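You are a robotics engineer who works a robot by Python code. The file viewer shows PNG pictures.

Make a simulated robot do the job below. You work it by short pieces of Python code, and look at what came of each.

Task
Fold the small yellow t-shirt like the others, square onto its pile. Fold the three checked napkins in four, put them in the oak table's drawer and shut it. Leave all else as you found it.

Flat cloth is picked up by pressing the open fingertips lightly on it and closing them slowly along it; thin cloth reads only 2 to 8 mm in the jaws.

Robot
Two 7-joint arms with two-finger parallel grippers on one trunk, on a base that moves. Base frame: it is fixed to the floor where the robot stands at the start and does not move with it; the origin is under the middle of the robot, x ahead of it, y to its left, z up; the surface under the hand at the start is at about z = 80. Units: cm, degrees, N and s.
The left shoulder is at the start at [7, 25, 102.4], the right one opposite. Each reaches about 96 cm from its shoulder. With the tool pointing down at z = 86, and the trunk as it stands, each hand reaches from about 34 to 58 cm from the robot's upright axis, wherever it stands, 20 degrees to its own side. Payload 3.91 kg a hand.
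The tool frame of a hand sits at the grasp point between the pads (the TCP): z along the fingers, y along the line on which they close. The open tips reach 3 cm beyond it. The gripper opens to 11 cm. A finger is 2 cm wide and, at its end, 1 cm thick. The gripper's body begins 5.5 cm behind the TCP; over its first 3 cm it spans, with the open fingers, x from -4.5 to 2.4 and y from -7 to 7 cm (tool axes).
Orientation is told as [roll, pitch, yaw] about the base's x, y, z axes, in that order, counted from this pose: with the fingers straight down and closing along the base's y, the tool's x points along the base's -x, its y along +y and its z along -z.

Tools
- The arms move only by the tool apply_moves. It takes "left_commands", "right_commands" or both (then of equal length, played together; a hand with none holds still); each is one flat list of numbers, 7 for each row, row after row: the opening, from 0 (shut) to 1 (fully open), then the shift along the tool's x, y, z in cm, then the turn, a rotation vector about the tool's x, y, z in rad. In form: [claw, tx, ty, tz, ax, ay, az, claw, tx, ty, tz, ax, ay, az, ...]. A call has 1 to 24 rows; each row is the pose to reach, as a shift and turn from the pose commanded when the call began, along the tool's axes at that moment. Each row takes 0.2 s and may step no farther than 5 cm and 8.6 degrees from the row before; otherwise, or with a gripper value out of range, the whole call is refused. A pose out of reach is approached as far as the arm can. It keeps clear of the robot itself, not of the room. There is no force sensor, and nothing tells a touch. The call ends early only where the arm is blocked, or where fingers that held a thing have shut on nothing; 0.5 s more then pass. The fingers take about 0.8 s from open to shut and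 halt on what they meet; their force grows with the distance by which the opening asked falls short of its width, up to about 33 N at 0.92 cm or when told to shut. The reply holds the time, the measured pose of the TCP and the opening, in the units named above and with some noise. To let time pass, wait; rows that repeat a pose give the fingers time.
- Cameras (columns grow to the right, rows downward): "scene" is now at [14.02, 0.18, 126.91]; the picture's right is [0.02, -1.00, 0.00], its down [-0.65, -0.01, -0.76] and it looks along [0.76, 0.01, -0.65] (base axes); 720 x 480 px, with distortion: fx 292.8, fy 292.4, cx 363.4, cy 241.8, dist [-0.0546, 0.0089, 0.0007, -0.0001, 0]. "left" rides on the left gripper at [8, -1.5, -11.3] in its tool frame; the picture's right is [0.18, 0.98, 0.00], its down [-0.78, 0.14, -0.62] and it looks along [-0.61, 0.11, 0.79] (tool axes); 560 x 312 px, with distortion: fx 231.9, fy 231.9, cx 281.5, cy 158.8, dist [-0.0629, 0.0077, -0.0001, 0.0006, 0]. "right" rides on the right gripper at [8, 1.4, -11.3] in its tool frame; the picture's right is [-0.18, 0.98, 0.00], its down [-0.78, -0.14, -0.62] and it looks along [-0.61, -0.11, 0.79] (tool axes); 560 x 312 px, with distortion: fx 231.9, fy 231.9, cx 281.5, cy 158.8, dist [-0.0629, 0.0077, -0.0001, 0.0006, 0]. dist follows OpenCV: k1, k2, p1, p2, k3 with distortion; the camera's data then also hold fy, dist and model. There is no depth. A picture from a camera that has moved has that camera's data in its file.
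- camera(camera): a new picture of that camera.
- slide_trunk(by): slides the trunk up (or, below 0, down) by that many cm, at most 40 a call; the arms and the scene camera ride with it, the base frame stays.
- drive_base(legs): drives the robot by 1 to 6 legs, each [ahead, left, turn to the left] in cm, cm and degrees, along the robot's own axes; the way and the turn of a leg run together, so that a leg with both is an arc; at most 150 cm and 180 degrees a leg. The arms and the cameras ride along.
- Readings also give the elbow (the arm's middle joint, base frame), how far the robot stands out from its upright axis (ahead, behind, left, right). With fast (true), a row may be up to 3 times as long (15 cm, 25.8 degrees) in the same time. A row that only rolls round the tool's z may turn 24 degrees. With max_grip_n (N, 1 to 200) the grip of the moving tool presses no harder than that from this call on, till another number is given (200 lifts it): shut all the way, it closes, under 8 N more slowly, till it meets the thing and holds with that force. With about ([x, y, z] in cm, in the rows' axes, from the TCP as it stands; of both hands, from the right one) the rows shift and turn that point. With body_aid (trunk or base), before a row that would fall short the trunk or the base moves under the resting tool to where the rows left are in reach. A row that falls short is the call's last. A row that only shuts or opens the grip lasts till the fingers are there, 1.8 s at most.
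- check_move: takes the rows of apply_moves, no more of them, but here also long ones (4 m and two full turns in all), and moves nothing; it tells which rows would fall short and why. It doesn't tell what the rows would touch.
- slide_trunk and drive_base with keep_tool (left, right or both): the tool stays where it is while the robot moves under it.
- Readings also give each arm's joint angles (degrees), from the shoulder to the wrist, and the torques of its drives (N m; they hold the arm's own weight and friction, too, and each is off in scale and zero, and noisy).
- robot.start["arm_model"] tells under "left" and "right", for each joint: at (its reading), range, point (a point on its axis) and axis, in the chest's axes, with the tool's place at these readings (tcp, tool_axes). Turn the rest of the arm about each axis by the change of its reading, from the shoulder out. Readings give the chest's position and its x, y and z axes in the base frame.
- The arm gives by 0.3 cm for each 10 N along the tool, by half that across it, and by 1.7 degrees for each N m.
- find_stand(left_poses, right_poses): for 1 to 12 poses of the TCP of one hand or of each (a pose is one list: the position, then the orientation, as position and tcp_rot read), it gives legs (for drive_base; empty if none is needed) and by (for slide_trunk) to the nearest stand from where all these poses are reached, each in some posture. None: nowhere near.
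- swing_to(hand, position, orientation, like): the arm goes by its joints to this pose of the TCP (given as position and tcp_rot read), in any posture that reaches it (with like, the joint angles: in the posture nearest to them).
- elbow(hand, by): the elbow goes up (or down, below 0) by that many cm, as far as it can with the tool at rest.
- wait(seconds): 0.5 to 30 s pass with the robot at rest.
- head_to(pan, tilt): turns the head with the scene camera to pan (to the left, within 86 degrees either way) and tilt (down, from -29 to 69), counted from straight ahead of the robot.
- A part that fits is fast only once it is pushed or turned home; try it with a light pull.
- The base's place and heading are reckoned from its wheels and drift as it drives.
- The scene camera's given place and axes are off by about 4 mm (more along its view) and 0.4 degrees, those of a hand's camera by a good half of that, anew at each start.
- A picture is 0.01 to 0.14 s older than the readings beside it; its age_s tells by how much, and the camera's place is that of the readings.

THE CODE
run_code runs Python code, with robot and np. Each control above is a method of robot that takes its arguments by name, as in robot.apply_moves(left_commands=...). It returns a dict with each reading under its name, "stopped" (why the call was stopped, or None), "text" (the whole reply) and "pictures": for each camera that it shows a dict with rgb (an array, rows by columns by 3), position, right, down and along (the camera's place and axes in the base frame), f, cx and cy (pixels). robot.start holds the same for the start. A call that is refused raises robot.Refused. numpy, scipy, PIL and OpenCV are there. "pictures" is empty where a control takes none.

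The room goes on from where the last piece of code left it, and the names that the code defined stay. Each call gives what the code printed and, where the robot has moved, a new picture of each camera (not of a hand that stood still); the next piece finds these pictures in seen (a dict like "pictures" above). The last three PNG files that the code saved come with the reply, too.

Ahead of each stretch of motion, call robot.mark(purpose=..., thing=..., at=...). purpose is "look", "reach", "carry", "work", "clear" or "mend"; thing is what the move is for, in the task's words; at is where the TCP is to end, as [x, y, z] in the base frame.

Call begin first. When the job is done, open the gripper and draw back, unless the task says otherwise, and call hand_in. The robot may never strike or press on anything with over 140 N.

Request:
begin()

```text
The code runs in /workdir/runs/start0.
clock: 0.0
left_position: [52.1, 26.58, 94.97]
left_tcp_rot: [0.1, -0.1, 0.3]
left_grip_width: 11.01
left_joint angles: [103.6, 55.1, -89.5, 112.7, 101.5, -97.7, 58.7]
left_joint torques: [19.11, -2.03, 9.66, -1.41, -0.14, 0.36, 0.02]
left_elbow: [30.8, 56.71, 108.2]
right_position: [46.63, -18.49, 97.44]
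right_tcp_rot: [-0.2, 0.4, -0.1]
right_grip_width: 11.01
right_joint angles: [107.2, 47.4, -87.7, 119.9, -72.2, 97.3, -106.2]
right_joint torques: [25.85, -2.71, 10.74, -1.3, -0.01, -0.07, 0.18]
right_elbow: [34.2, -53.11, 110.91]
trunk travel left (down, up): [-45.9, 48.1]
robot x, y, heading: [0.02, 0.38, -0.2]
stands out: [57.0, 29.0, 64.0, 60.0]
chest position: [0.36, 0.05, 102.95]
chest axes: [[1.0, 0.0, -0.0036], [0.0, 1.0, -0.0002], [0.0036, 0.0002, 1.0]]
head pan, tilt: [1.0, 40.4]
at 0 s; pictures: scene, right, left
```

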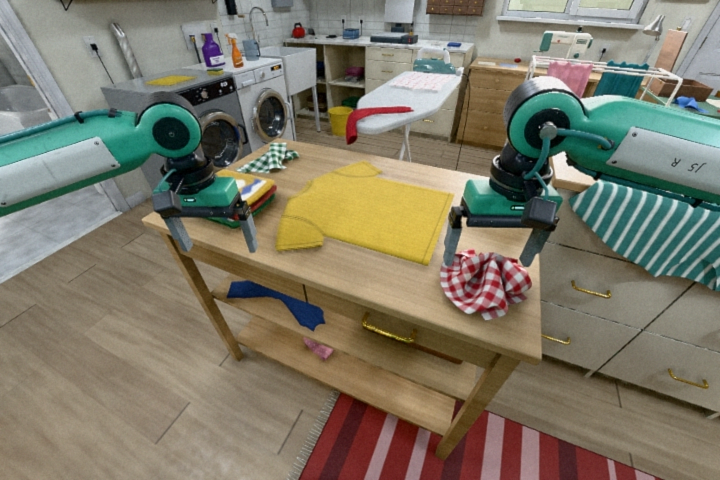

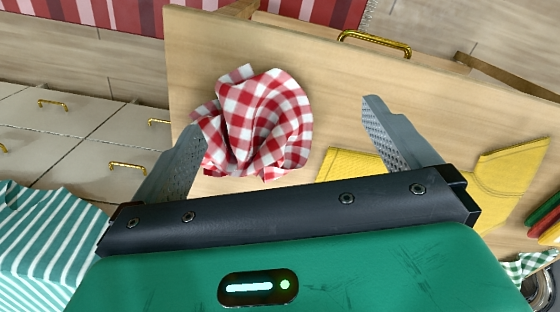

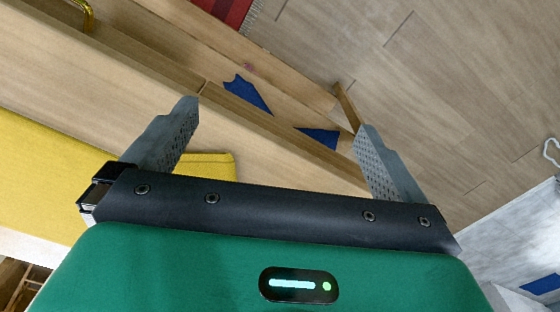

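```python
import cv2, json
from PIL import Image
print(robot.start.keys())
print({k:(v if k!='rgb' else v.shape) for k,v in robot.start['pictures']['scene'].items()})
print(robot.start['arm_model'])
print(robot.start['text'])
def save(im,name,crop=None,s=1):
    a=im['rgb'] if isinstance(im,dict) else im
    if crop: a=a[crop[1]:crop[3],crop[0]:crop[2]]
    a=cv2.resize(np.ascontiguousarray(a),None,fx=s,fy=s,interpolation=cv2.INTER_CUBIC)
    Image.fromarray(a).save(name)
S0=robot.start['pictures']
save(S0['scene'],'a.png',(120,110,580,420),3)
save(S0['scene'],'b.png',None,2)
```

```text
dict_keys(['stopped', 'text', 'clock', 'left_position', 'left_tcp_rot', 'left_grip_width', 'left_joint angles', 'left_joint torques', 'left_elbow', 'right_position', 'right_tcp_rot', 'right_grip_width', 'right_joint angles', 'right_joint torques', 'right_elbow', 'trunk travel left (down, up)', 'robot x, y, heading', 'stands out', 'chest position', 'chest axes', 'head pan, tilt', 'pictures', 'arm_model'])
{'position': array([ 14.02,   0.18, 126.91]), 'right': array([ 1.800e-02, -9.998e-01,  2.000e-04]), 'down': array([-0.6504, -0.0118, -0.7595]), 'along': array([ 0.7594,  0.0135, -0.6505]), 'f': 292.8, 'cx': 363.4, 'cy': 241.8, 'fy': 292.4, 'dist': array([-0.0546,  0.0089,  0.0007, -0.0001,  0.    ]), 'model': 'radial', 'age_s': 0.047, 'rgb': (480, 720, 3)}
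{'left': {'at': [103.63, 55.12, -89.46, 112.7, 101.46, -97.74, 58.69], 'range': [[-66.0, 170.0], [-23.0, 147.0], [-147.0, 147.0], [2.0, 144.0], [-164.0, 164.0], [-115.0, 115.0], [-172.0, 172.0]], 'point': [[6.63, 17.42, -0.54], [6.63, 24.98, -0.54], [13.3, 34.82, 1.11], [30.43, 56.64, 5.35], [38.21, 47.72, 7.38], [51.25, 26.48, 10.81], [51.3, 26.5, 5.31]], 'axis': [[0.0, -1.0, -0.0002], [-0.2391, -0.0002, 0.971], [-0.5553, -0.8203, -0.1369], [0.2467, -0.0052, -0.9691], [-0.5185, 0.8441, -0.1365], [-0.8514, -0.5244, -0.0089], [-0.0086, -0.0031, 1.0]], 'slides': [False, False, False, False, False, False, False], 'tcp': [51.42, 26.54, -8.19], 'tool_axes': [[-0.9999, -0.0055, -0.0086], [-0.0056, 1.0, 0.0031], [0.0086, 0.0031, -1.0]]}, 'right': {'at': [107.18, 47.45, -87.68, 119.85, -72.25, 97.26, -106.15], 'range': [[-66.0, 170.0], [-23.0, 147.0], [-147.0, 147.0], [2.0, 144.0], [-164.0, 164.0], [-115.0, 115.0], [-172.0, 172.0]], 'point': [[6.63, -17.46, -0.55], [6.63, -25.02, -0.55], [14.38, -33.87, 1.87], [33.83, -53.14, 8.04], [38.92, -42.47, 10.12], [45.9, -18.5, 13.23], [45.91, -18.51, 7.73]], 'axis': [[0.0, -1.0, -0.0002], [0.2988, 0.0002, -0.9543], [0.6454, -0.7367, 0.2019], [-0.327, -0.0276, 0.9446], [0.2775, 0.9527, 0.1239], [-0.9601, 0.2798, -0.0014], [0.0006, -0.0029, -1.0]], 'slides': [False, False, False, False, False, False, False], 'tcp': [45.91, -18.55, -5.77], 'tool_axes': [[-1.0, 0.0017, -0.0006], [0.0017, 1.0, -0.0029], [0.0006, -0.0029, -1.0]]}}
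clock: 0.0
left_position: [52.1, 26.58, 94.97]
left_tcp_rot: [0.1, -0.1, 0.3]
left_grip_width: 11.01
left_joint angles: [103.6, 55.1, -89.5, 112.7, 101.5, -97.7, 58.7]
left_joint torques: [19.11, -2.03, 9.66, -1.41, -0.14, 0.36, 0.02]
left_elbow: [30.8, 56.71, 108.2]
right_position: [46.63, -18.49, 97.44]
right_tcp_rot: [-0.2, 0.4, -0.1]
right_grip_width: 11.01
right_joint angles: [107.2, 47.4, -87.7, 119.9, -72.2, 97.3, -106.2]
right_joint torques: [25.85, -2.71, 10.74, -1.3, -0.01, -0.07, 0.18]
right_elbow: [34.2, -53.11, 110.91]
trunk travel left (down, up): [-45.9, 48.1]
robot x, y, heading: [0.02, 0.38, -0.2]
stands out: [57.0, 29.0, 64.0, 60.0]
chest position: [0.36, 0.05, 102.95]
chest axes: [[1.0, 0.0, -0.0036], [0.0, 1.0, -0.0002], [0.0036, 0.0002, 1.0]]
head pan, tilt: [1.0, 40.4]
at 0 s; pictures: a.png, b.png
```

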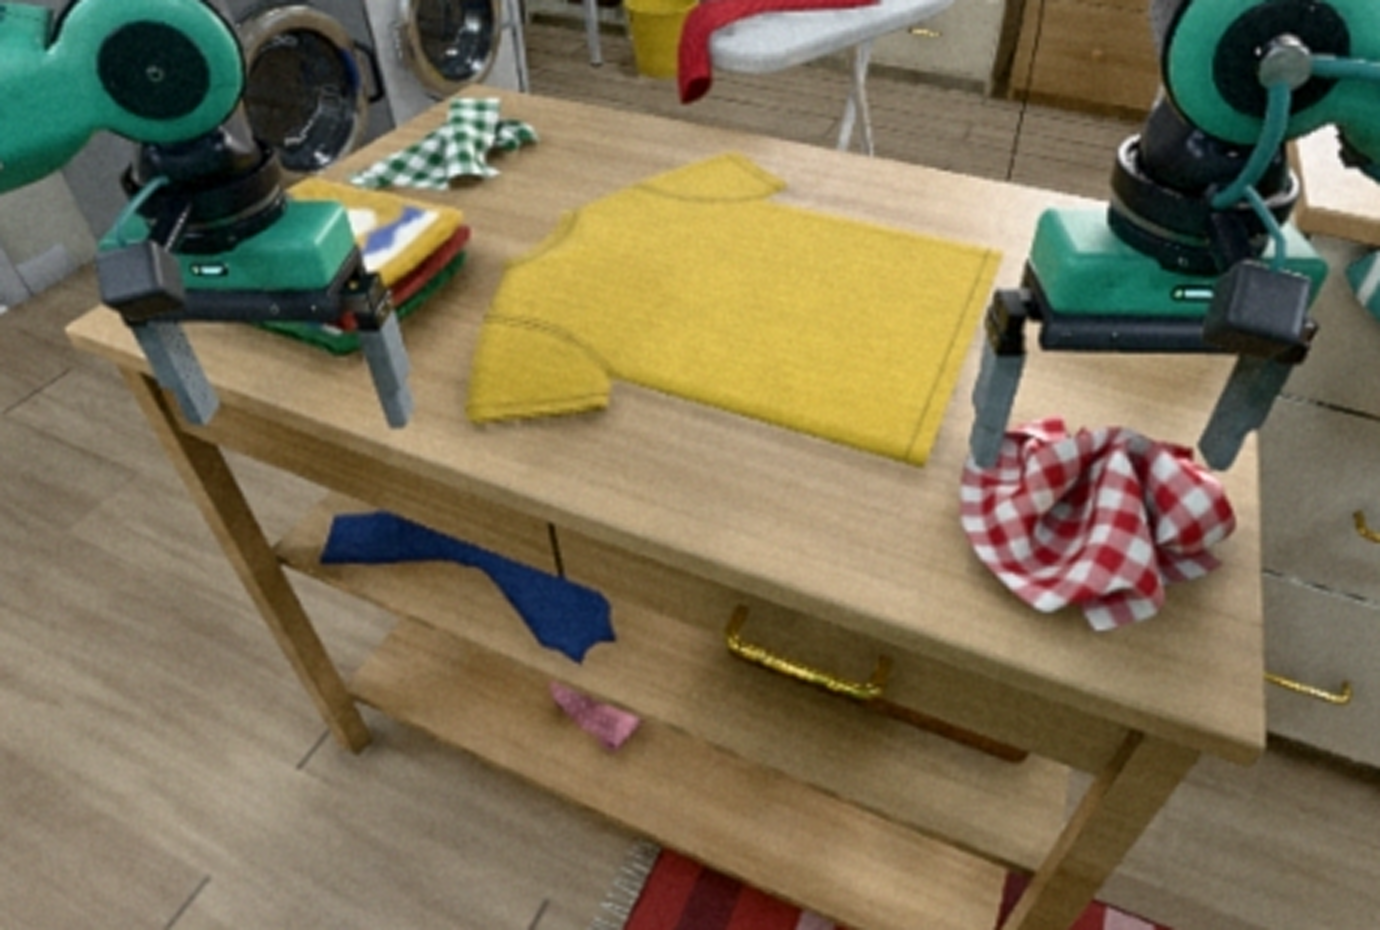

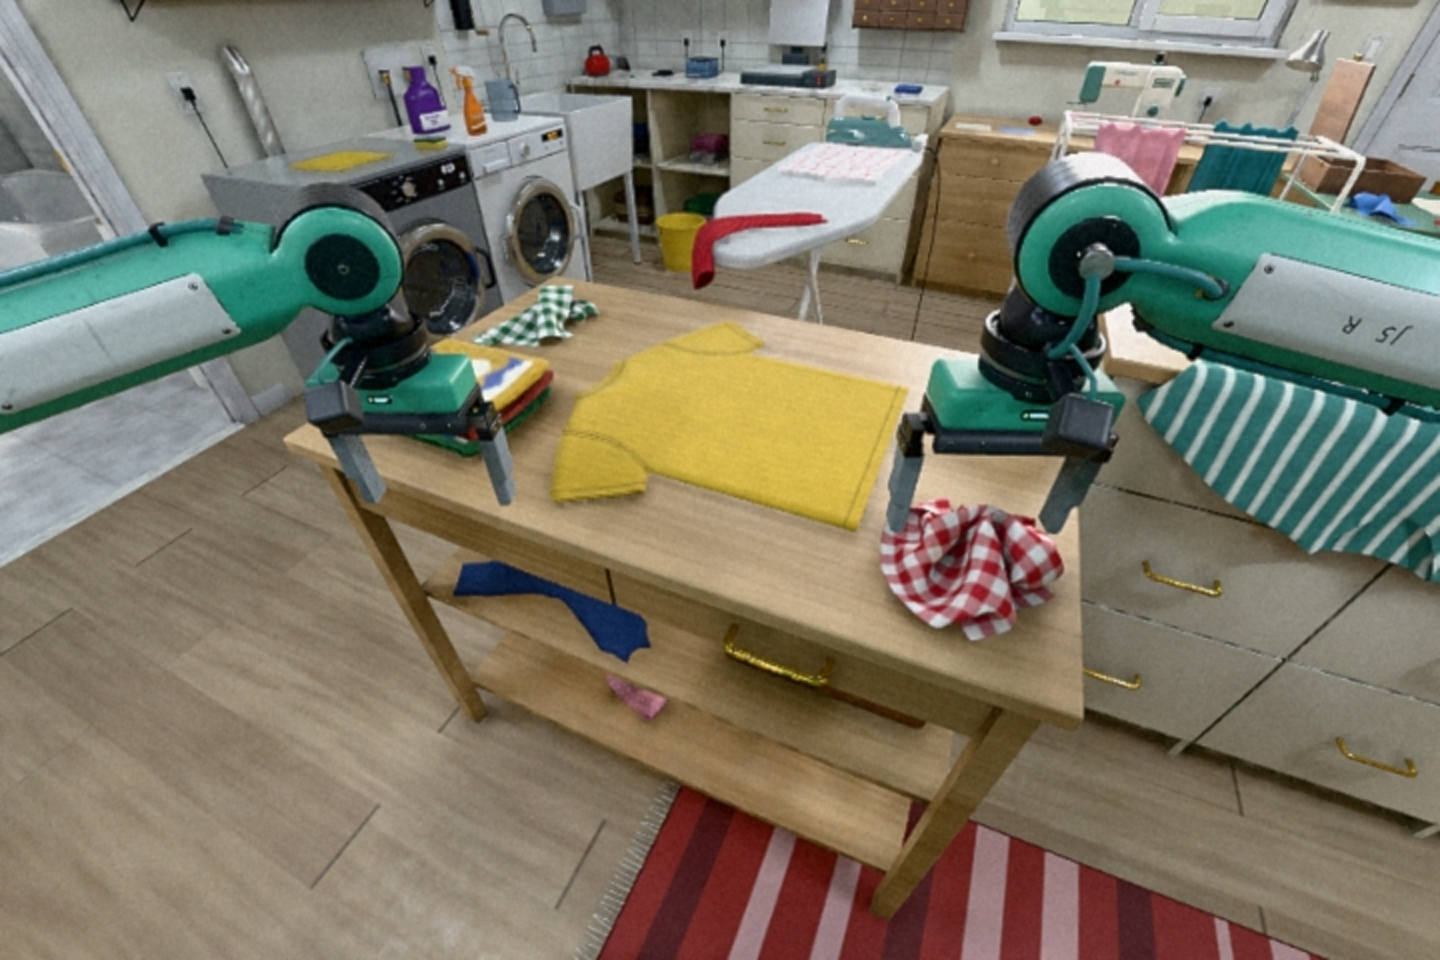

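```python
def Kof(p): return np.array([[p['f'],0,p['cx']],[0,p.get('fy',p['f']),p['cy']],[0,0,1.]])
def ray(p,uv):
    uv=np.array(uv,float).reshape(-1,1,2)
    n=cv2.undistortPointsIter(uv,Kof(p),np.array(p['dist'],float),None,None,(3,50,1e-9)).reshape(-1,2)
    d=n[:,:1]*p['right']+n[:,1:]*p['down']+p['along']
    return d/np.linalg.norm(d,axis=1,keepdims=True)
def onz(p,uv,z=80):
    d=ray(p,uv); o=np.array(p['position'])
    r=o+d*((z-o[2])/d[:,2:3])
    return r[0] if np.ndim(uv)==1 else r
def proj(p,X):
    X=np.array(X,float).reshape(-1,3)-p['position']
    c=np.stack([X@p['right'],X@p['down'],X@p['along']],1)
    uv,_=cv2.projectPoints(c,np.zeros(3),np.zeros(3),Kof(p),np.array(p['dist'],float))
    return uv.reshape(-1,2)
def tri(obs):
    A=np.zeros((3,3));b=np.zeros(3)
    for p,uv in obs:
        d=ray(p,uv)[0];M=np.eye(3)-np.outer(d,d);A+=M;b+=M@p['position']
    X=np.linalg.solve(A,b)
    return X,[float(np.linalg.norm(np.cross(ray(p,uv)[0],X-p['position']))) for p,uv in obs]
np.set_printoptions(precision=2,suppress=True,linewidth=150)
s=S0['scene']
for n,uv in dict(FL=(142,220),FR=(541,358),BL=(279,139),hemN=(428,264),hemF=(453,193.5),slN1=(276,249),slN2=(323,245),armN=(323,234),slF1=(364,161),slF2=(382,172)).items():
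    print(n,onz(s,uv))
print(tri([(s,(541,358)),(S0['right'],(165,5))]))
print(tri([(s,(428,264)),(S0['right'],(329,148))]))
print(tri([(s,(276,250)),(S0['right'],(549,138))]))
print(tri([(s,(276,250)),(S0['left'],(233,153))]))
save(s,'a.png',(330,0,560,150),6)
save(s,'b.png',(520,0,720,150),6)
save(s,'c.png',(100,0,340,150),6)
```

```text
FL [77.07 63.09 80.  ]
FR [ 38.7  -29.85  80.  ]
BL [135.6   38.33  80.  ]
hemN [ 61.3  -13.64  80.  ]
hemF [ 92.18 -26.01  80.  ]
slN1 [65.74 22.12 80.  ]
slN2 [67.41 10.96 80.  ]
armN [71.65 11.49 80.  ]
slF1 [114.32   1.75  80.  ]
slF2 [105.78  -4.57  80.  ]
(array([ 37.87, -28.95,  81.56]), [0.08596355814010048, 0.08596355814008727])
(array([ 59.61, -13.51,  80.99]), [0.5533150607321884, 0.5533150607321636])
(array([64.63, 21.77, 79.95]), [0.5482783239333228, 0.5482783239333381])
(array([64.59, 21.89, 80.38]), [0.2804646230935117, 0.2804646230935424])
at 0 s; pictures: a.png, b.png, c.png
```

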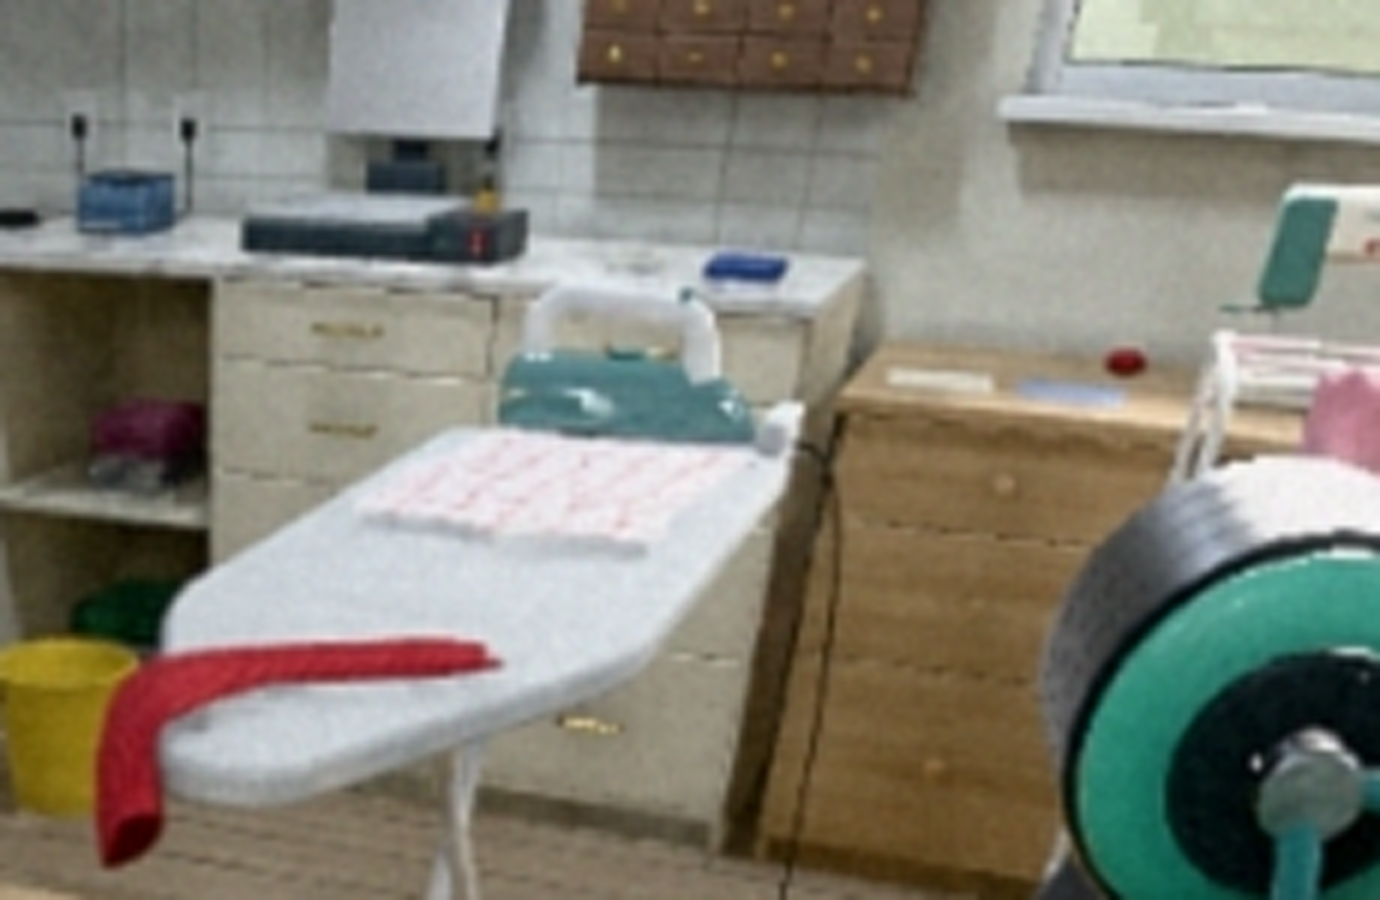

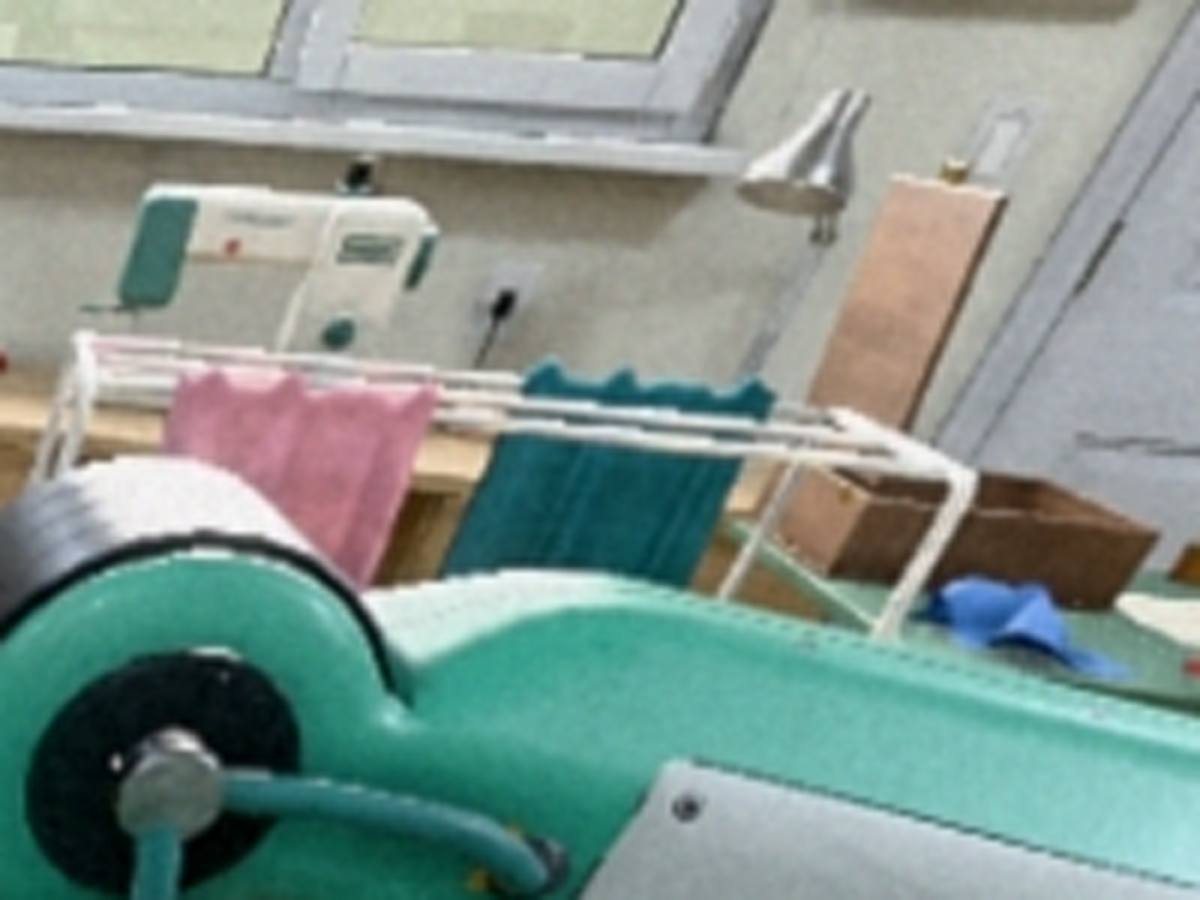

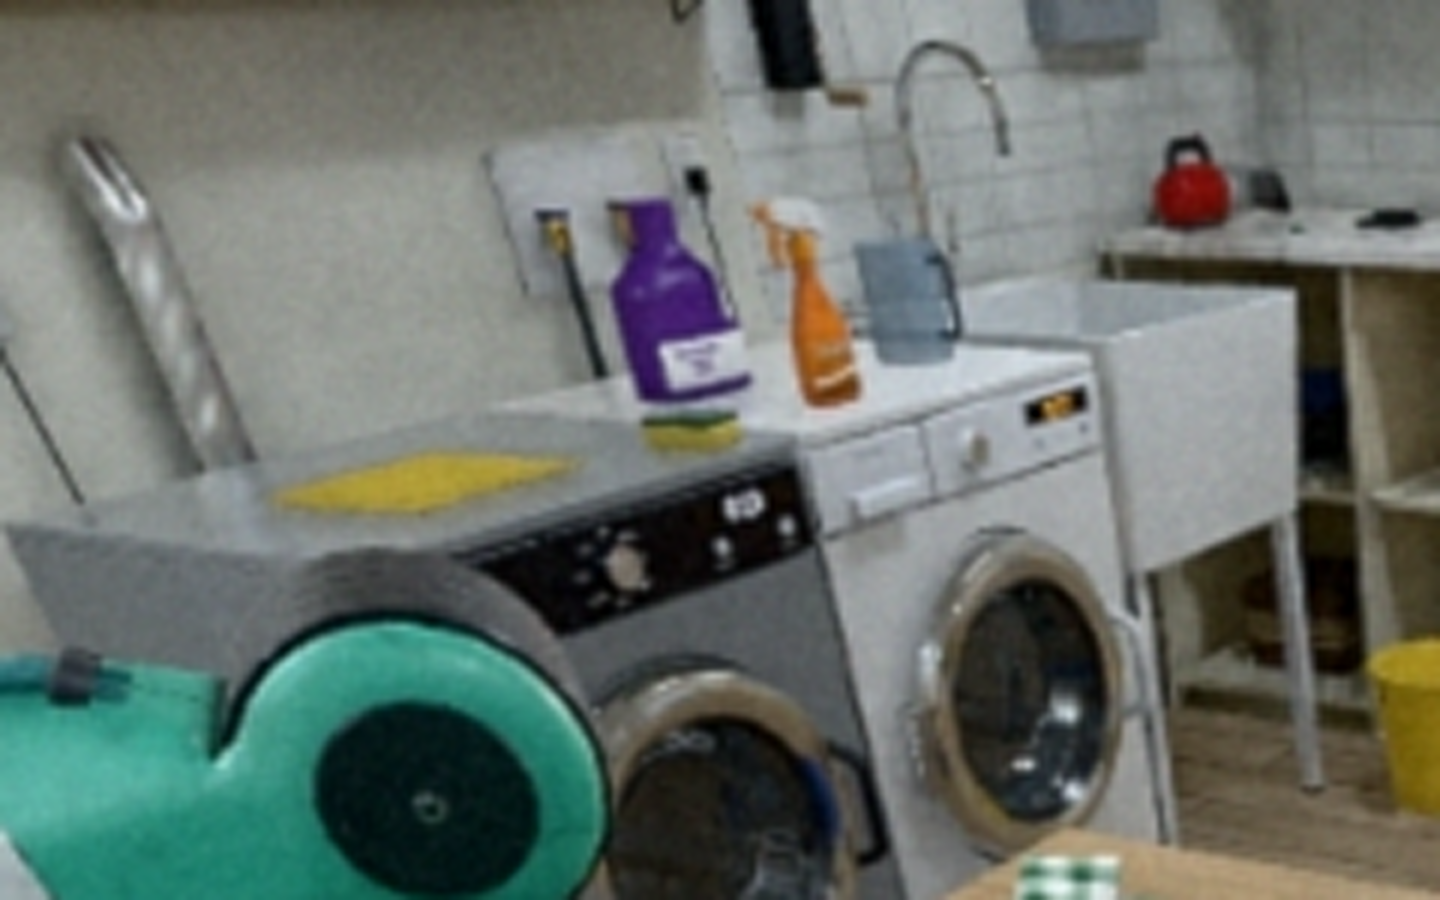

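```python
from scipy.spatial.transform import Rotation as Ro
from scipy.optimize import least_squares
AM=robot.start['arm_model']
def fk(h,q,full=False):
    m=AM[h]; R=np.eye(3); t=np.zeros(3); pts=[]
    for i in range(7):
        a=np.array(m['axis'][i]); a=a/np.linalg.norm(a); p=np.array(m['point'][i])
        pts.append(R@p+t)
        Ri=Ro.from_rotvec(a*np.radians(q[i]-m['at'][i])).as_matrix()
        t=t+R@(p-Ri@p); R=R@Ri
    P=R@np.array(m['tcp'])+t; A=R@np.array(m['tool_axes']).T
    return (P,A,pts) if full else (P,A)
R0=np.diag([-1.,1,-1])
def rpy2R(r): return Ro.from_euler('xyz',r,degrees=True).as_matrix()@R0
def R2rpy(R): return Ro.from_matrix(R@R0.T).as_euler('xyz',degrees=True)
def ik(h,P,R,q0=None):
    m=AM[h]; lo,hi=np.array(m['range']).T
    q0=np.clip(np.array(m['at'] if q0 is None else q0,float),lo+2.1,hi-2.1)
    def f(q):
        p,a=fk(h,q); return np.r_[p-P,Ro.from_matrix(a@R.T).as_rotvec()*30,(q-q0)*0.002]
    r=least_squares(f,q0,bounds=(lo+2,hi-2))
    return r.x,np.linalg.norm(r.fun[:6])
for cz in (103,113,125):
  for pitch in (0,-30,-45):
    print(cz,pitch,[ (x,round(ik('left',np.array([x,20,82-cz]),rpy2R([0,pitch,0]))[1],1)) for x in (35,45,55,65,75,80,85,90,95)])
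print(rpy2R([0,-30,0]))
for d in (10,20,30):
    r=robot.check_move(left_commands=[1,-d,0,10,0,0,0]); print(d,r['text'])
```

```text
103 0 [(35, np.float64(0.1)), (45, np.float64(0.0)), (55, np.float64(0.0)), (65, np.float64(0.0)), (75, np.float64(0.0)), (80, np.float64(0.0)), (85, np.float64(1.2)), (90, np.float64(5.4)), (95, np.float64(9.7))]
103 -30 [(35, np.float64(8.1)), (45, np.float64(0.0)), (55, np.float64(0.0)), (65, np.float64(0.0)), (75, np.float64(0.0)), (80, np.float64(0.0)), (85, np.float64(0.0)), (90, np.float64(0.0)), (95, np.float64(1.8))]
103 -45 [(35, np.float64(11.1)), (45, np.float64(2.5)), (55, np.float64(0.0)), (65, np.float64(0.0)), (75, np.float64(0.0)), (80, np.float64(0.0)), (85, np.float64(0.0)), (90, np.float64(0.0)), (95, np.float64(0.0))]
113 0 [(35, np.float64(0.0)), (45, np.float64(0.0)), (55, np.float64(0.0)), (65, np.float64(0.0)), (75, np.float64(0.0)), (80, np.float64(0.0)), (85, np.float64(1.9)), (90, np.float64(6.1)), (95, np.float64(10.3))]
113 -30 [(35, np.float64(4.8)), (45, np.float64(0.0)), (55, np.float64(0.0)), (65, np.float64(0.0)), (75, np.float64(0.0)), (80, np.float64(0.0)), (85, np.float64(0.0)), (90, np.float64(0.0)), (95, np.float64(2.9))]
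113 -45 [(35, np.float64(5.7)), (45, np.float64(0.0)), (55, np.float64(0.0)), (65, np.float64(0.0)), (75, np.float64(0.0)), (80, np.float64(0.0)), (85, np.float64(0.0)), (90, np.float64(0.0)), (95, np.float64(0.0))]
125 0 [(35, np.float64(0.0)), (45, np.float64(0.0)), (55, np.float64(0.0)), (65, np.float64(0.0)), (75, np.float64(0.0)), (80, np.float64(0.1)), (85, np.float64(4.2)), (90, np.float64(8.3)), (95, np.float64(12.5))]
125 -30 [(35, np.float64(0.0)), (45, np.float64(0.0)), (55, np.float64(0.0)), (65, np.float64(0.0)), (75, np.float64(0.0)), (80, np.float64(0.0)), (85, np.float64(0.0)), (90, np.float64(1.3)), (95, np.float64(5.7))]
125 -45 [(35, np.float64(0.0)), (45, np.float64(0.0)), (55, np.float64(0.0)), (65, np.float64(0.0)), (75, np.float64(0.0)), (80, np.float64(0.0)), (85, np.float64(0.0)), (90, np.float64(0.0)), (95, np.float64(3.3))]
[[-0.87  0.    0.5 ]
 [ 0.    1.    0.  ]
 [-0.5   0.   -0.87]]
10 every row is in reach
20 every row is in reach
30 every row is in reach
at 0 s; pictures: scene
```

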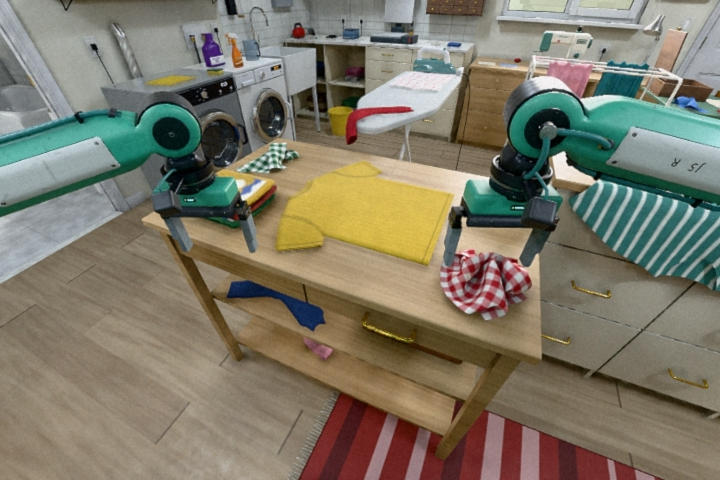

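```python
LAST=[robot.start]
def upd(r):
    if 'left_position' in r: LAST[0]=r
    return r
def st(r=None):
    r=r or LAST[0]
    print('stopped:',r.get('stopped'),'| t',r['clock'],'base',r['robot x, y, heading'],'chest',r['chest position'])
    for h in ('left','right'):
        print(h,r[h+'_position'],r[h+'_tcp_rot'],'w',r[h+'_grip_width'],'q',r[h+'_joint angles'])
def leg_to(x,y,hd):
    bx,by,bh=LAST[0]['robot x, y, heading']; th=np.radians(hd-bh); c,s_=np.cos(np.radians(bh)),np.sin(np.radians(bh))
    d=np.array([[c,s_],[-s_,c]])@np.array([x-bx,y-by])
    if abs(th)>1e-4:
        V=np.array([[np.sin(th),-(1-np.cos(th))],[1-np.cos(th),np.sin(th)]])/th; d=np.linalg.solve(V,d)
    return [float(d[0]),float(d[1]),float(hd-bh)]
U=np.array([0.924,-0.381]);V_=np.array([0.381,0.924]);O=np.array([38.7,-29.85])
tg=O-36*U+47*V_
print(tg,leg_to(*tg,-22.4))
robot.mark(purpose='reach',thing='small yellow t-shirt',at=[82,31,113])
upd(robot.slide_trunk(by=18))
r=upd(robot.drive_base(legs=[leg_to(*tg,-22.4)])); st()
```

```text
[23.34 27.29] [17.707741038796573, 31.156845426283457, -22.2]
stopped: None | t 5.7 base [22.82, 27.01, -21.3] chest [24.11, 29.06, 120.66]
left [81.02, 33.15, 112.96] [0.1, -0.1, -20.8] w 11.01 q [104.5, 52.0, -89.4, 112.5, 102.1, -98.6, 61.7]
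right [59.66, -6.91, 115.48] [-0.3, 0.4, -21.2] w 11.01 q [106.8, 51.1, -87.2, 120.7, -72.3, 97.4, -108.8]
at 6 s; pictures: scene, right, left
```

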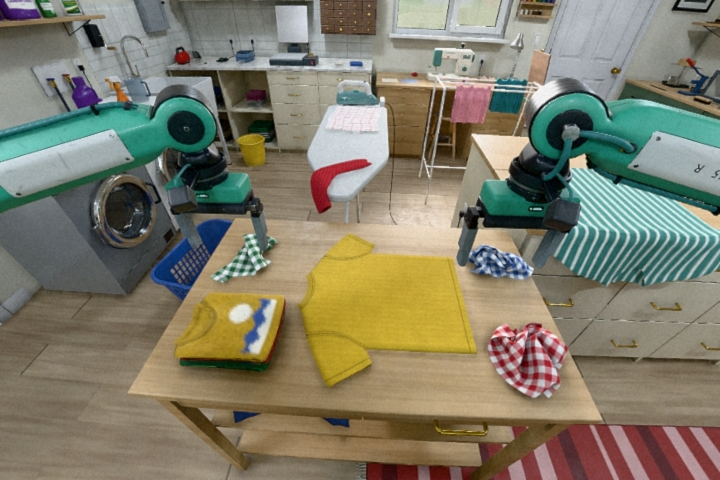

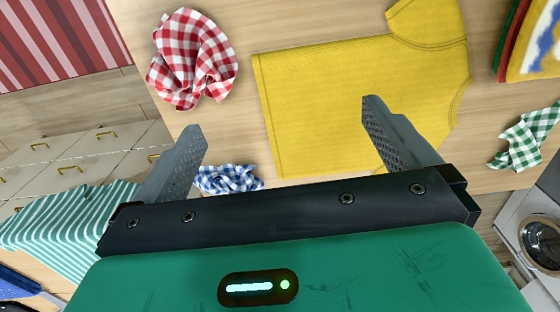

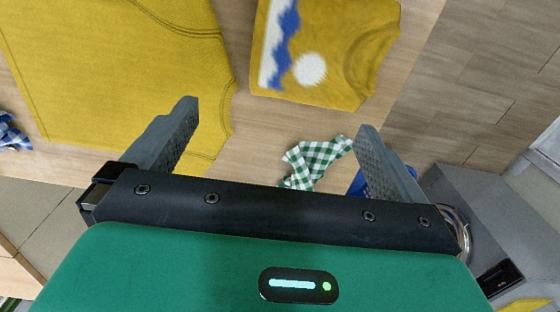

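```python
S1=dict(seen); s=S1['scene']
cs=onz(s,[(128,392),(602,421),(233.5,220.5)],80.3); print(cs)
print(tri([(s,(602,421)),(S0['scene'],(541,358))]))
print(tri([(s,(476,353)),(S1['right'],(251,54))]))
print(tri([(s,(328,387)),(S0['scene'],(276,250))]))
print(tri([(s,(452.5,258)),(S1['right'],(278,180))]))
print(tri([(s,(452.5,258)),(S1['left'],(43,140))]))
save(s,'a.png',(110,200,630,440),3)
save(s,'b.png',(160,280,310,385),8)
save(S1['left'],'c.png',(220,0,420,130),6)
```

```text
[[ 76.97  62.42  80.3 ]
 [ 38.07 -29.31  80.3 ]
 [133.91  38.93  80.3 ]]
(array([ 38.12, -29.07,  80.87]), [0.1957467684652213, 0.1957467684652321])
(array([ 58.95, -12.64,  82.52]), [0.5750954516113764, 0.5750954516113571])
(array([64.12, 21.51, 81.14]), [0.01132146521133605, 0.011321465211331486])
(array([ 89.44, -26.18,  80.62]), [0.5617698315034485, 0.5617698315034354])
(array([ 90.51, -26.67,  80.4 ]), [0.14195166929497355, 0.14195166929500608])
at 6 s; pictures: a.png, b.png, c.png
```

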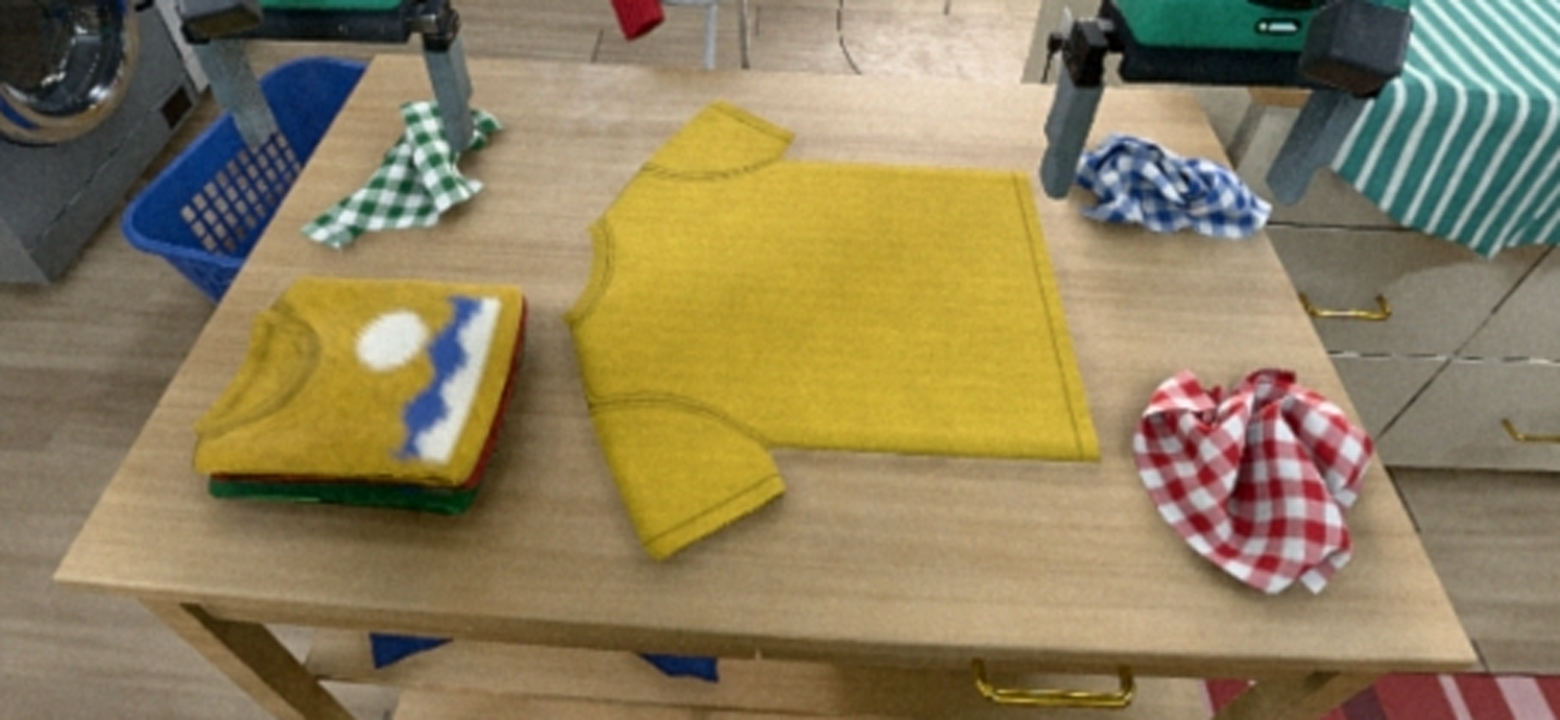

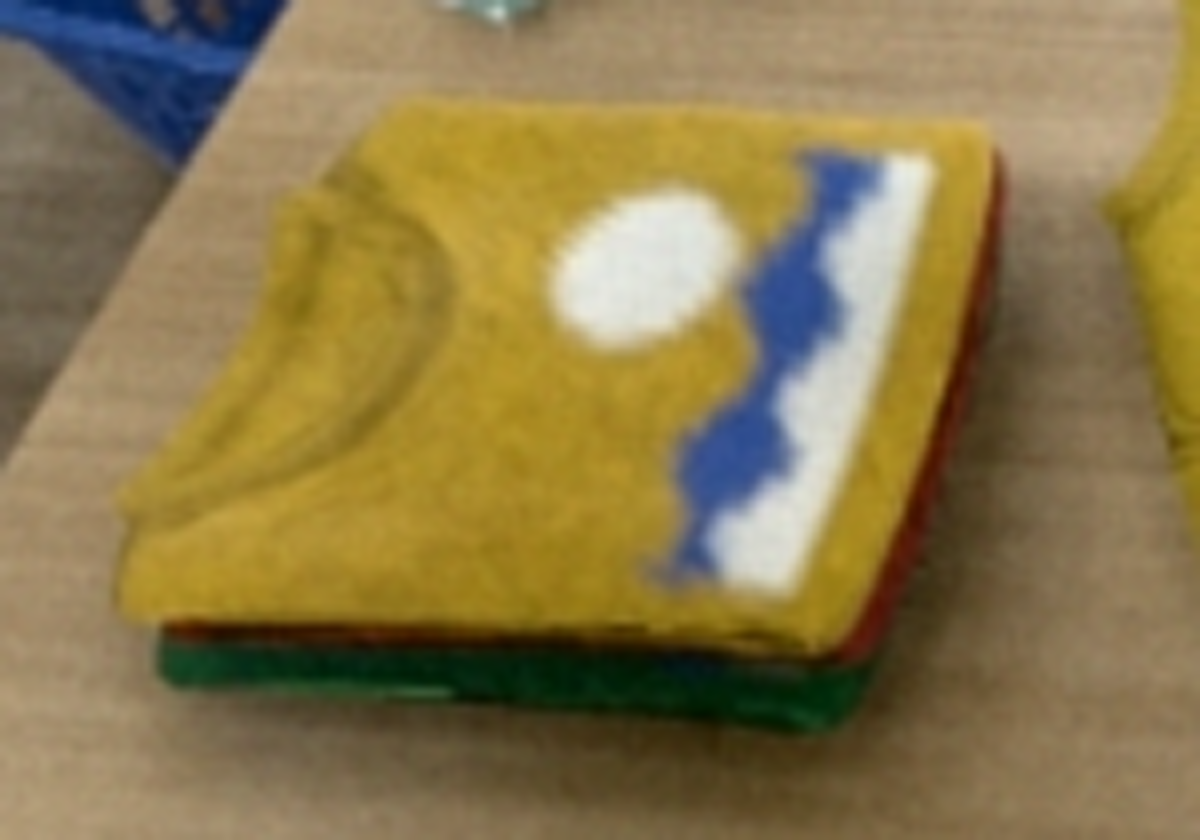

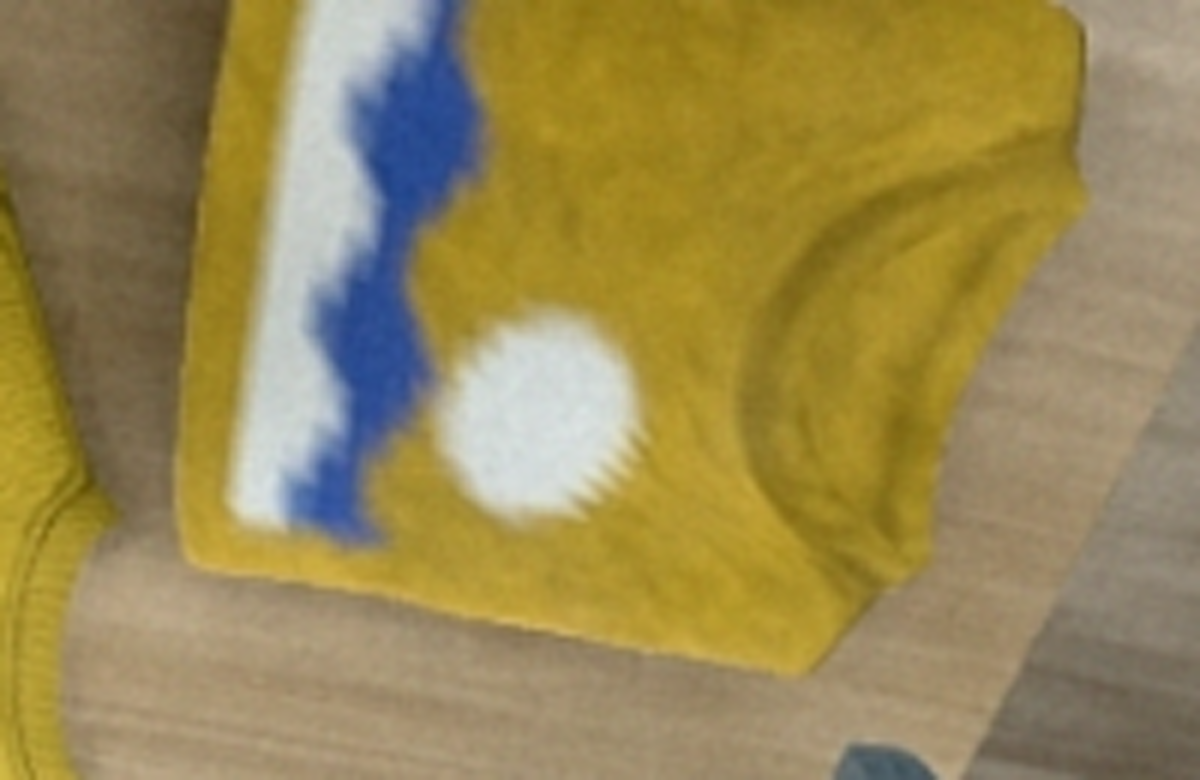

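```python
TZ=80.3
O=np.array([38.07,-29.31]); V_=cs[0,:2]-cs[1,:2]; print(np.linalg.norm(V_)); V_/=np.linalg.norm(V_); U=np.array([V_[1],-V_[0]])
TH=np.degrees(np.arctan2(U[1],U[0])); print(TH)
def T2B(p):
    p=np.array(p,float); return np.concatenate([O+p[...,:1]*U+p[...,1:2]*V_,p[...,2:3]],-1)
def B2T(p):
    p=np.array(p,float); d=p[...,:2]-O; return np.stack([d@U,d@V_,p[...,2]],-1)
def ortho(p,name,ur=(-3,66),vr=(-3,103),z=None,k=13,grid=5,pts=None,ret=False):
    z=TZ if z is None else z
    us=ur[1]-np.arange(int((ur[1]-ur[0])*k))/k; vs=vr[1]-np.arange(int((vr[1]-vr[0])*k))/k
    uu,vv=np.meshgrid(us,vs,indexing='ij')
    X=T2B(np.stack([uu,vv,np.full_like(uu,z)],-1)).reshape(-1,3)-p['position']
    c=np.stack([X@p['right'],X@p['down'],X@p['along']],1); zc=np.maximum(c[:,2],1e-3); x=c[:,0]/zc;y=c[:,1]/zc
    k1,k2,p1,p2,k3=p['dist']; r2=x*x+y*y; f=1+k1*r2+k2*r2*r2
    xd=x*f+2*p1*x*y+p2*(r2+2*x*x); yd=y*f+p1*(r2+2*y*y)+2*p2*x*y
    mx=(xd*p['f']+p['cx']).reshape(uu.shape).astype(np.float32); my=(yd*p.get('fy',p['f'])+p['cy']).reshape(uu.shape).astype(np.float32)
    im=cv2.remap(np.ascontiguousarray(p['rgb']),mx,my,cv2.INTER_CUBIC)
    if ret: return im
    if grid:
        ov=im.copy()
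        for u in range(int(np.ceil(ur[0]/grid))*grid,int(ur[1])+1,grid):
            y=int((ur[1]-u)*k); cv2.line(ov,(0,y),(im.shape[1],y),(0,255,255),1)
        for v in range(int(np.ceil(vr[0]/grid))*grid,int(vr[1])+1,grid):
            x=int((vr[1]-v)*k); cv2.line(ov,(x,0),(x,im.shape[0]),(0,255,255),1)
        im=cv2.addWeighted(ov,0.3,im,0.7,0)
        for u in range(int(np.ceil(ur[0]/grid))*grid,int(ur[1])+1,grid):
            cv2.putText(im,str(u),(2,int((ur[1]-u)*k)-2),0,0.45,(0,0,0),3);cv2.putText(im,str(u),(2,int((ur[1]-u)*k)-2),0,0.45,(255,255,255),1)
        for v in range(int(np.ceil(vr[0]/grid))*grid,int(vr[1])+1,grid):
            cv2.putText(im,str(v),(int((vr[1]-v)*k)+2,14),0,0.45,(0,0,0),3);cv2.putText(im,str(v),(int((vr[1]-v)*k)+2,14),0,0.45,(255,255,255),1)
    for q in (pts if pts is not None else []):
        cv2.circle(im,(int((vr[1]-q[1])*k),int((ur[1]-q[0])*k)),4,(255,0,255),-1)
    Image.fromarray(im).save(name)
def px(p,uv,z=None): return B2T(onz(p,uv,TZ if z is None else z))
def triT(obs):
    X,e=tri(obs); return B2T(X),np.round(e,2)
L=S1['left']
print('sun',triT([(s,(160+645/8,280+268/8)),(L,(220+540/6,415/6))]))
print('FRcorner',triT([(s,(160+985/8,280+125/8)),(L,(220+190/6,565/6))]))
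print('FLcorner',triT([(s,(160+400/8,280+100/8)),(L,(220+800/6,675/6))]))
print('print',triT([(s,(160+932/8,280+158/8)),(L,(220+232/6,520/6))]))
print('NL',triT([(s,(160+125/8,280+615/8)),(L,(220+1070/6,10/6))]))
ortho(s,'a.png'); ortho(L,'b.png',ur=(0,60),vr=(20,103),k=15); ortho(s,'c.png',ur=(0,40),vr=(60,103),z=85,k=22)
print(B2T([22.82,27.01,0]),B2T(LAST[0]['chest position']))
```

```text
99.62894537877793
-22.979243561500915
sun (array([17.35, 79.36, 86.68]), array([0.09, 0.09]))
FRcorner (array([23.78, 70.87, 86.13]), array([0.11, 0.11]))
FLcorner (array([22.72, 89.06, 87.1 ]), array([0.03, 0.03]))
print (array([21.88, 71.88, 86.85]), array([0.05, 0.05]))
NL (array([ 5.48, 88.72, 87.  ]), array([0.12, 0.12]))
[-36.03  45.9    0.  ] [-35.64  48.29 120.66]
at 6 s; pictures: a.png, b.png, c.png
```

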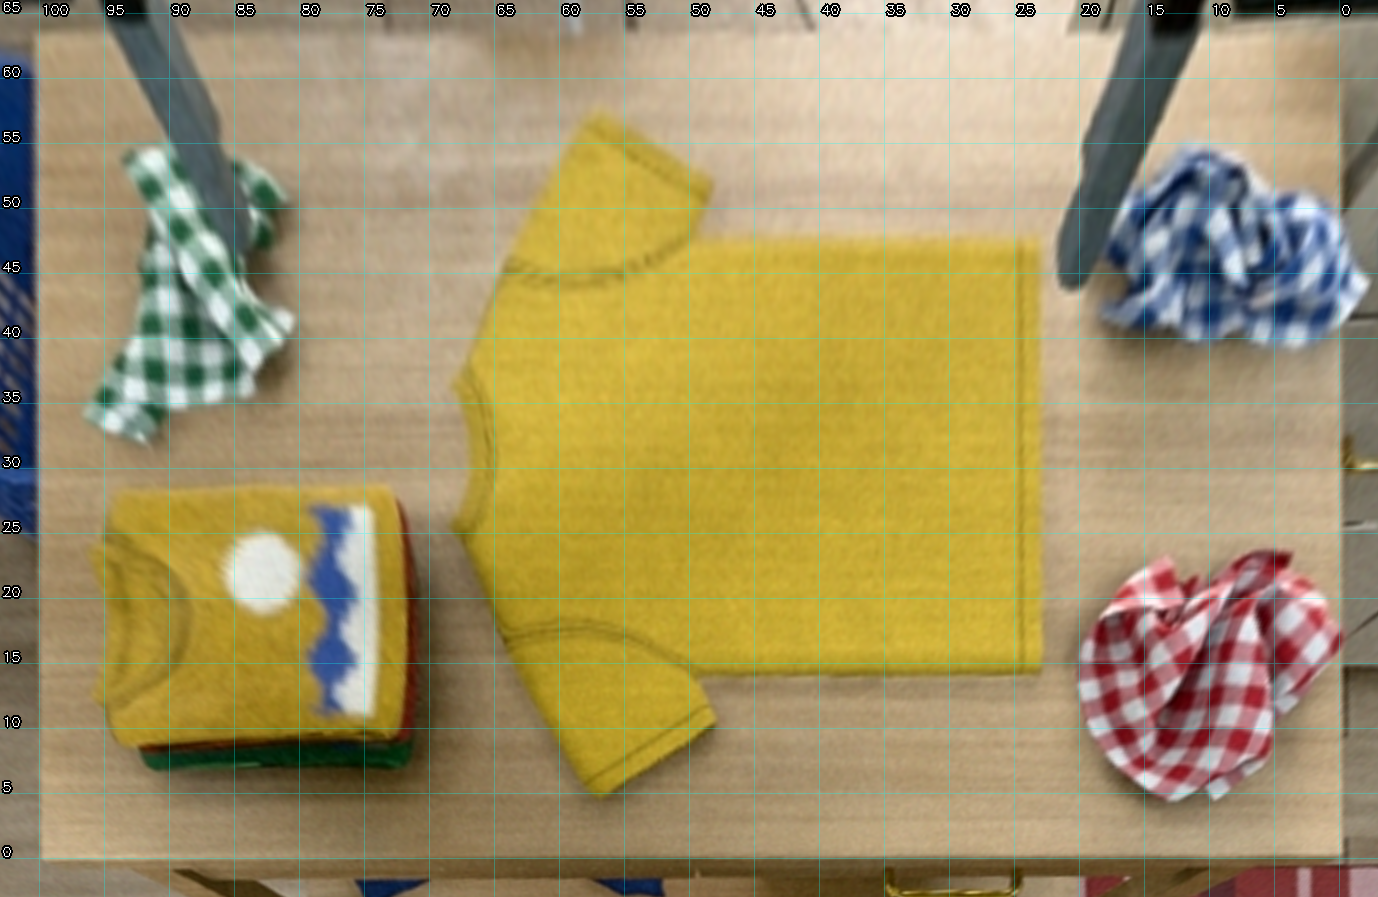

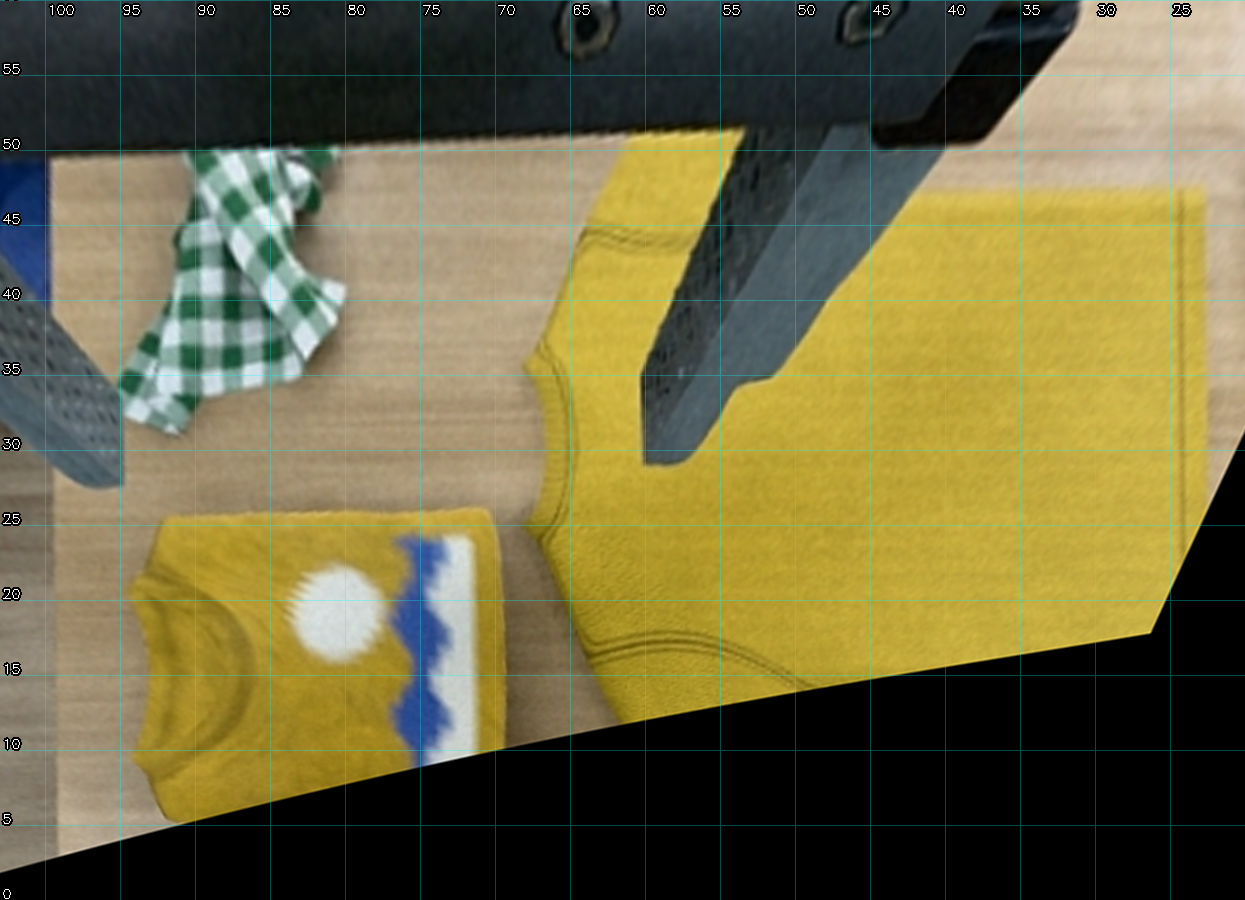

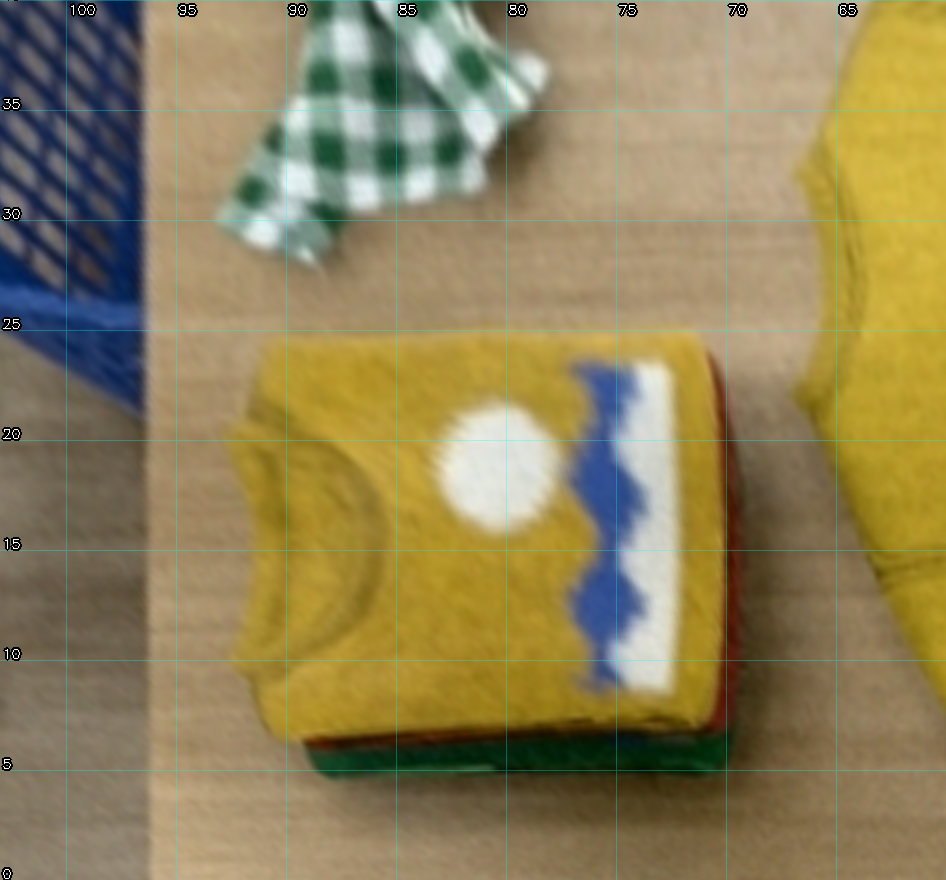

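```python
robot.mark(purpose='look',thing='oak table',at=LAST[0]['left_position'])
r=upd(robot.head_to(pan=0,tilt=62)); st(); print(r['stands out'])
```

```text
stopped: None | t 7.0 base [22.81, 27.0, -21.3] chest [24.15, 29.07, 120.66]
left [81.0, 33.24, 112.95] [0.1, -0.1, -20.8] w 11.01 q [104.5, 52.1, -89.3, 112.7, 102.1, -98.6, 61.7]
right [59.59, -6.81, 115.48] [-0.3, 0.4, -21.2] w 11.01 q [106.8, 51.1, -87.1, 120.9, -72.2, 97.3, -108.6]
[57.0, 29.0, 65.0, 59.0]
at 7 s; pictures: scene
```

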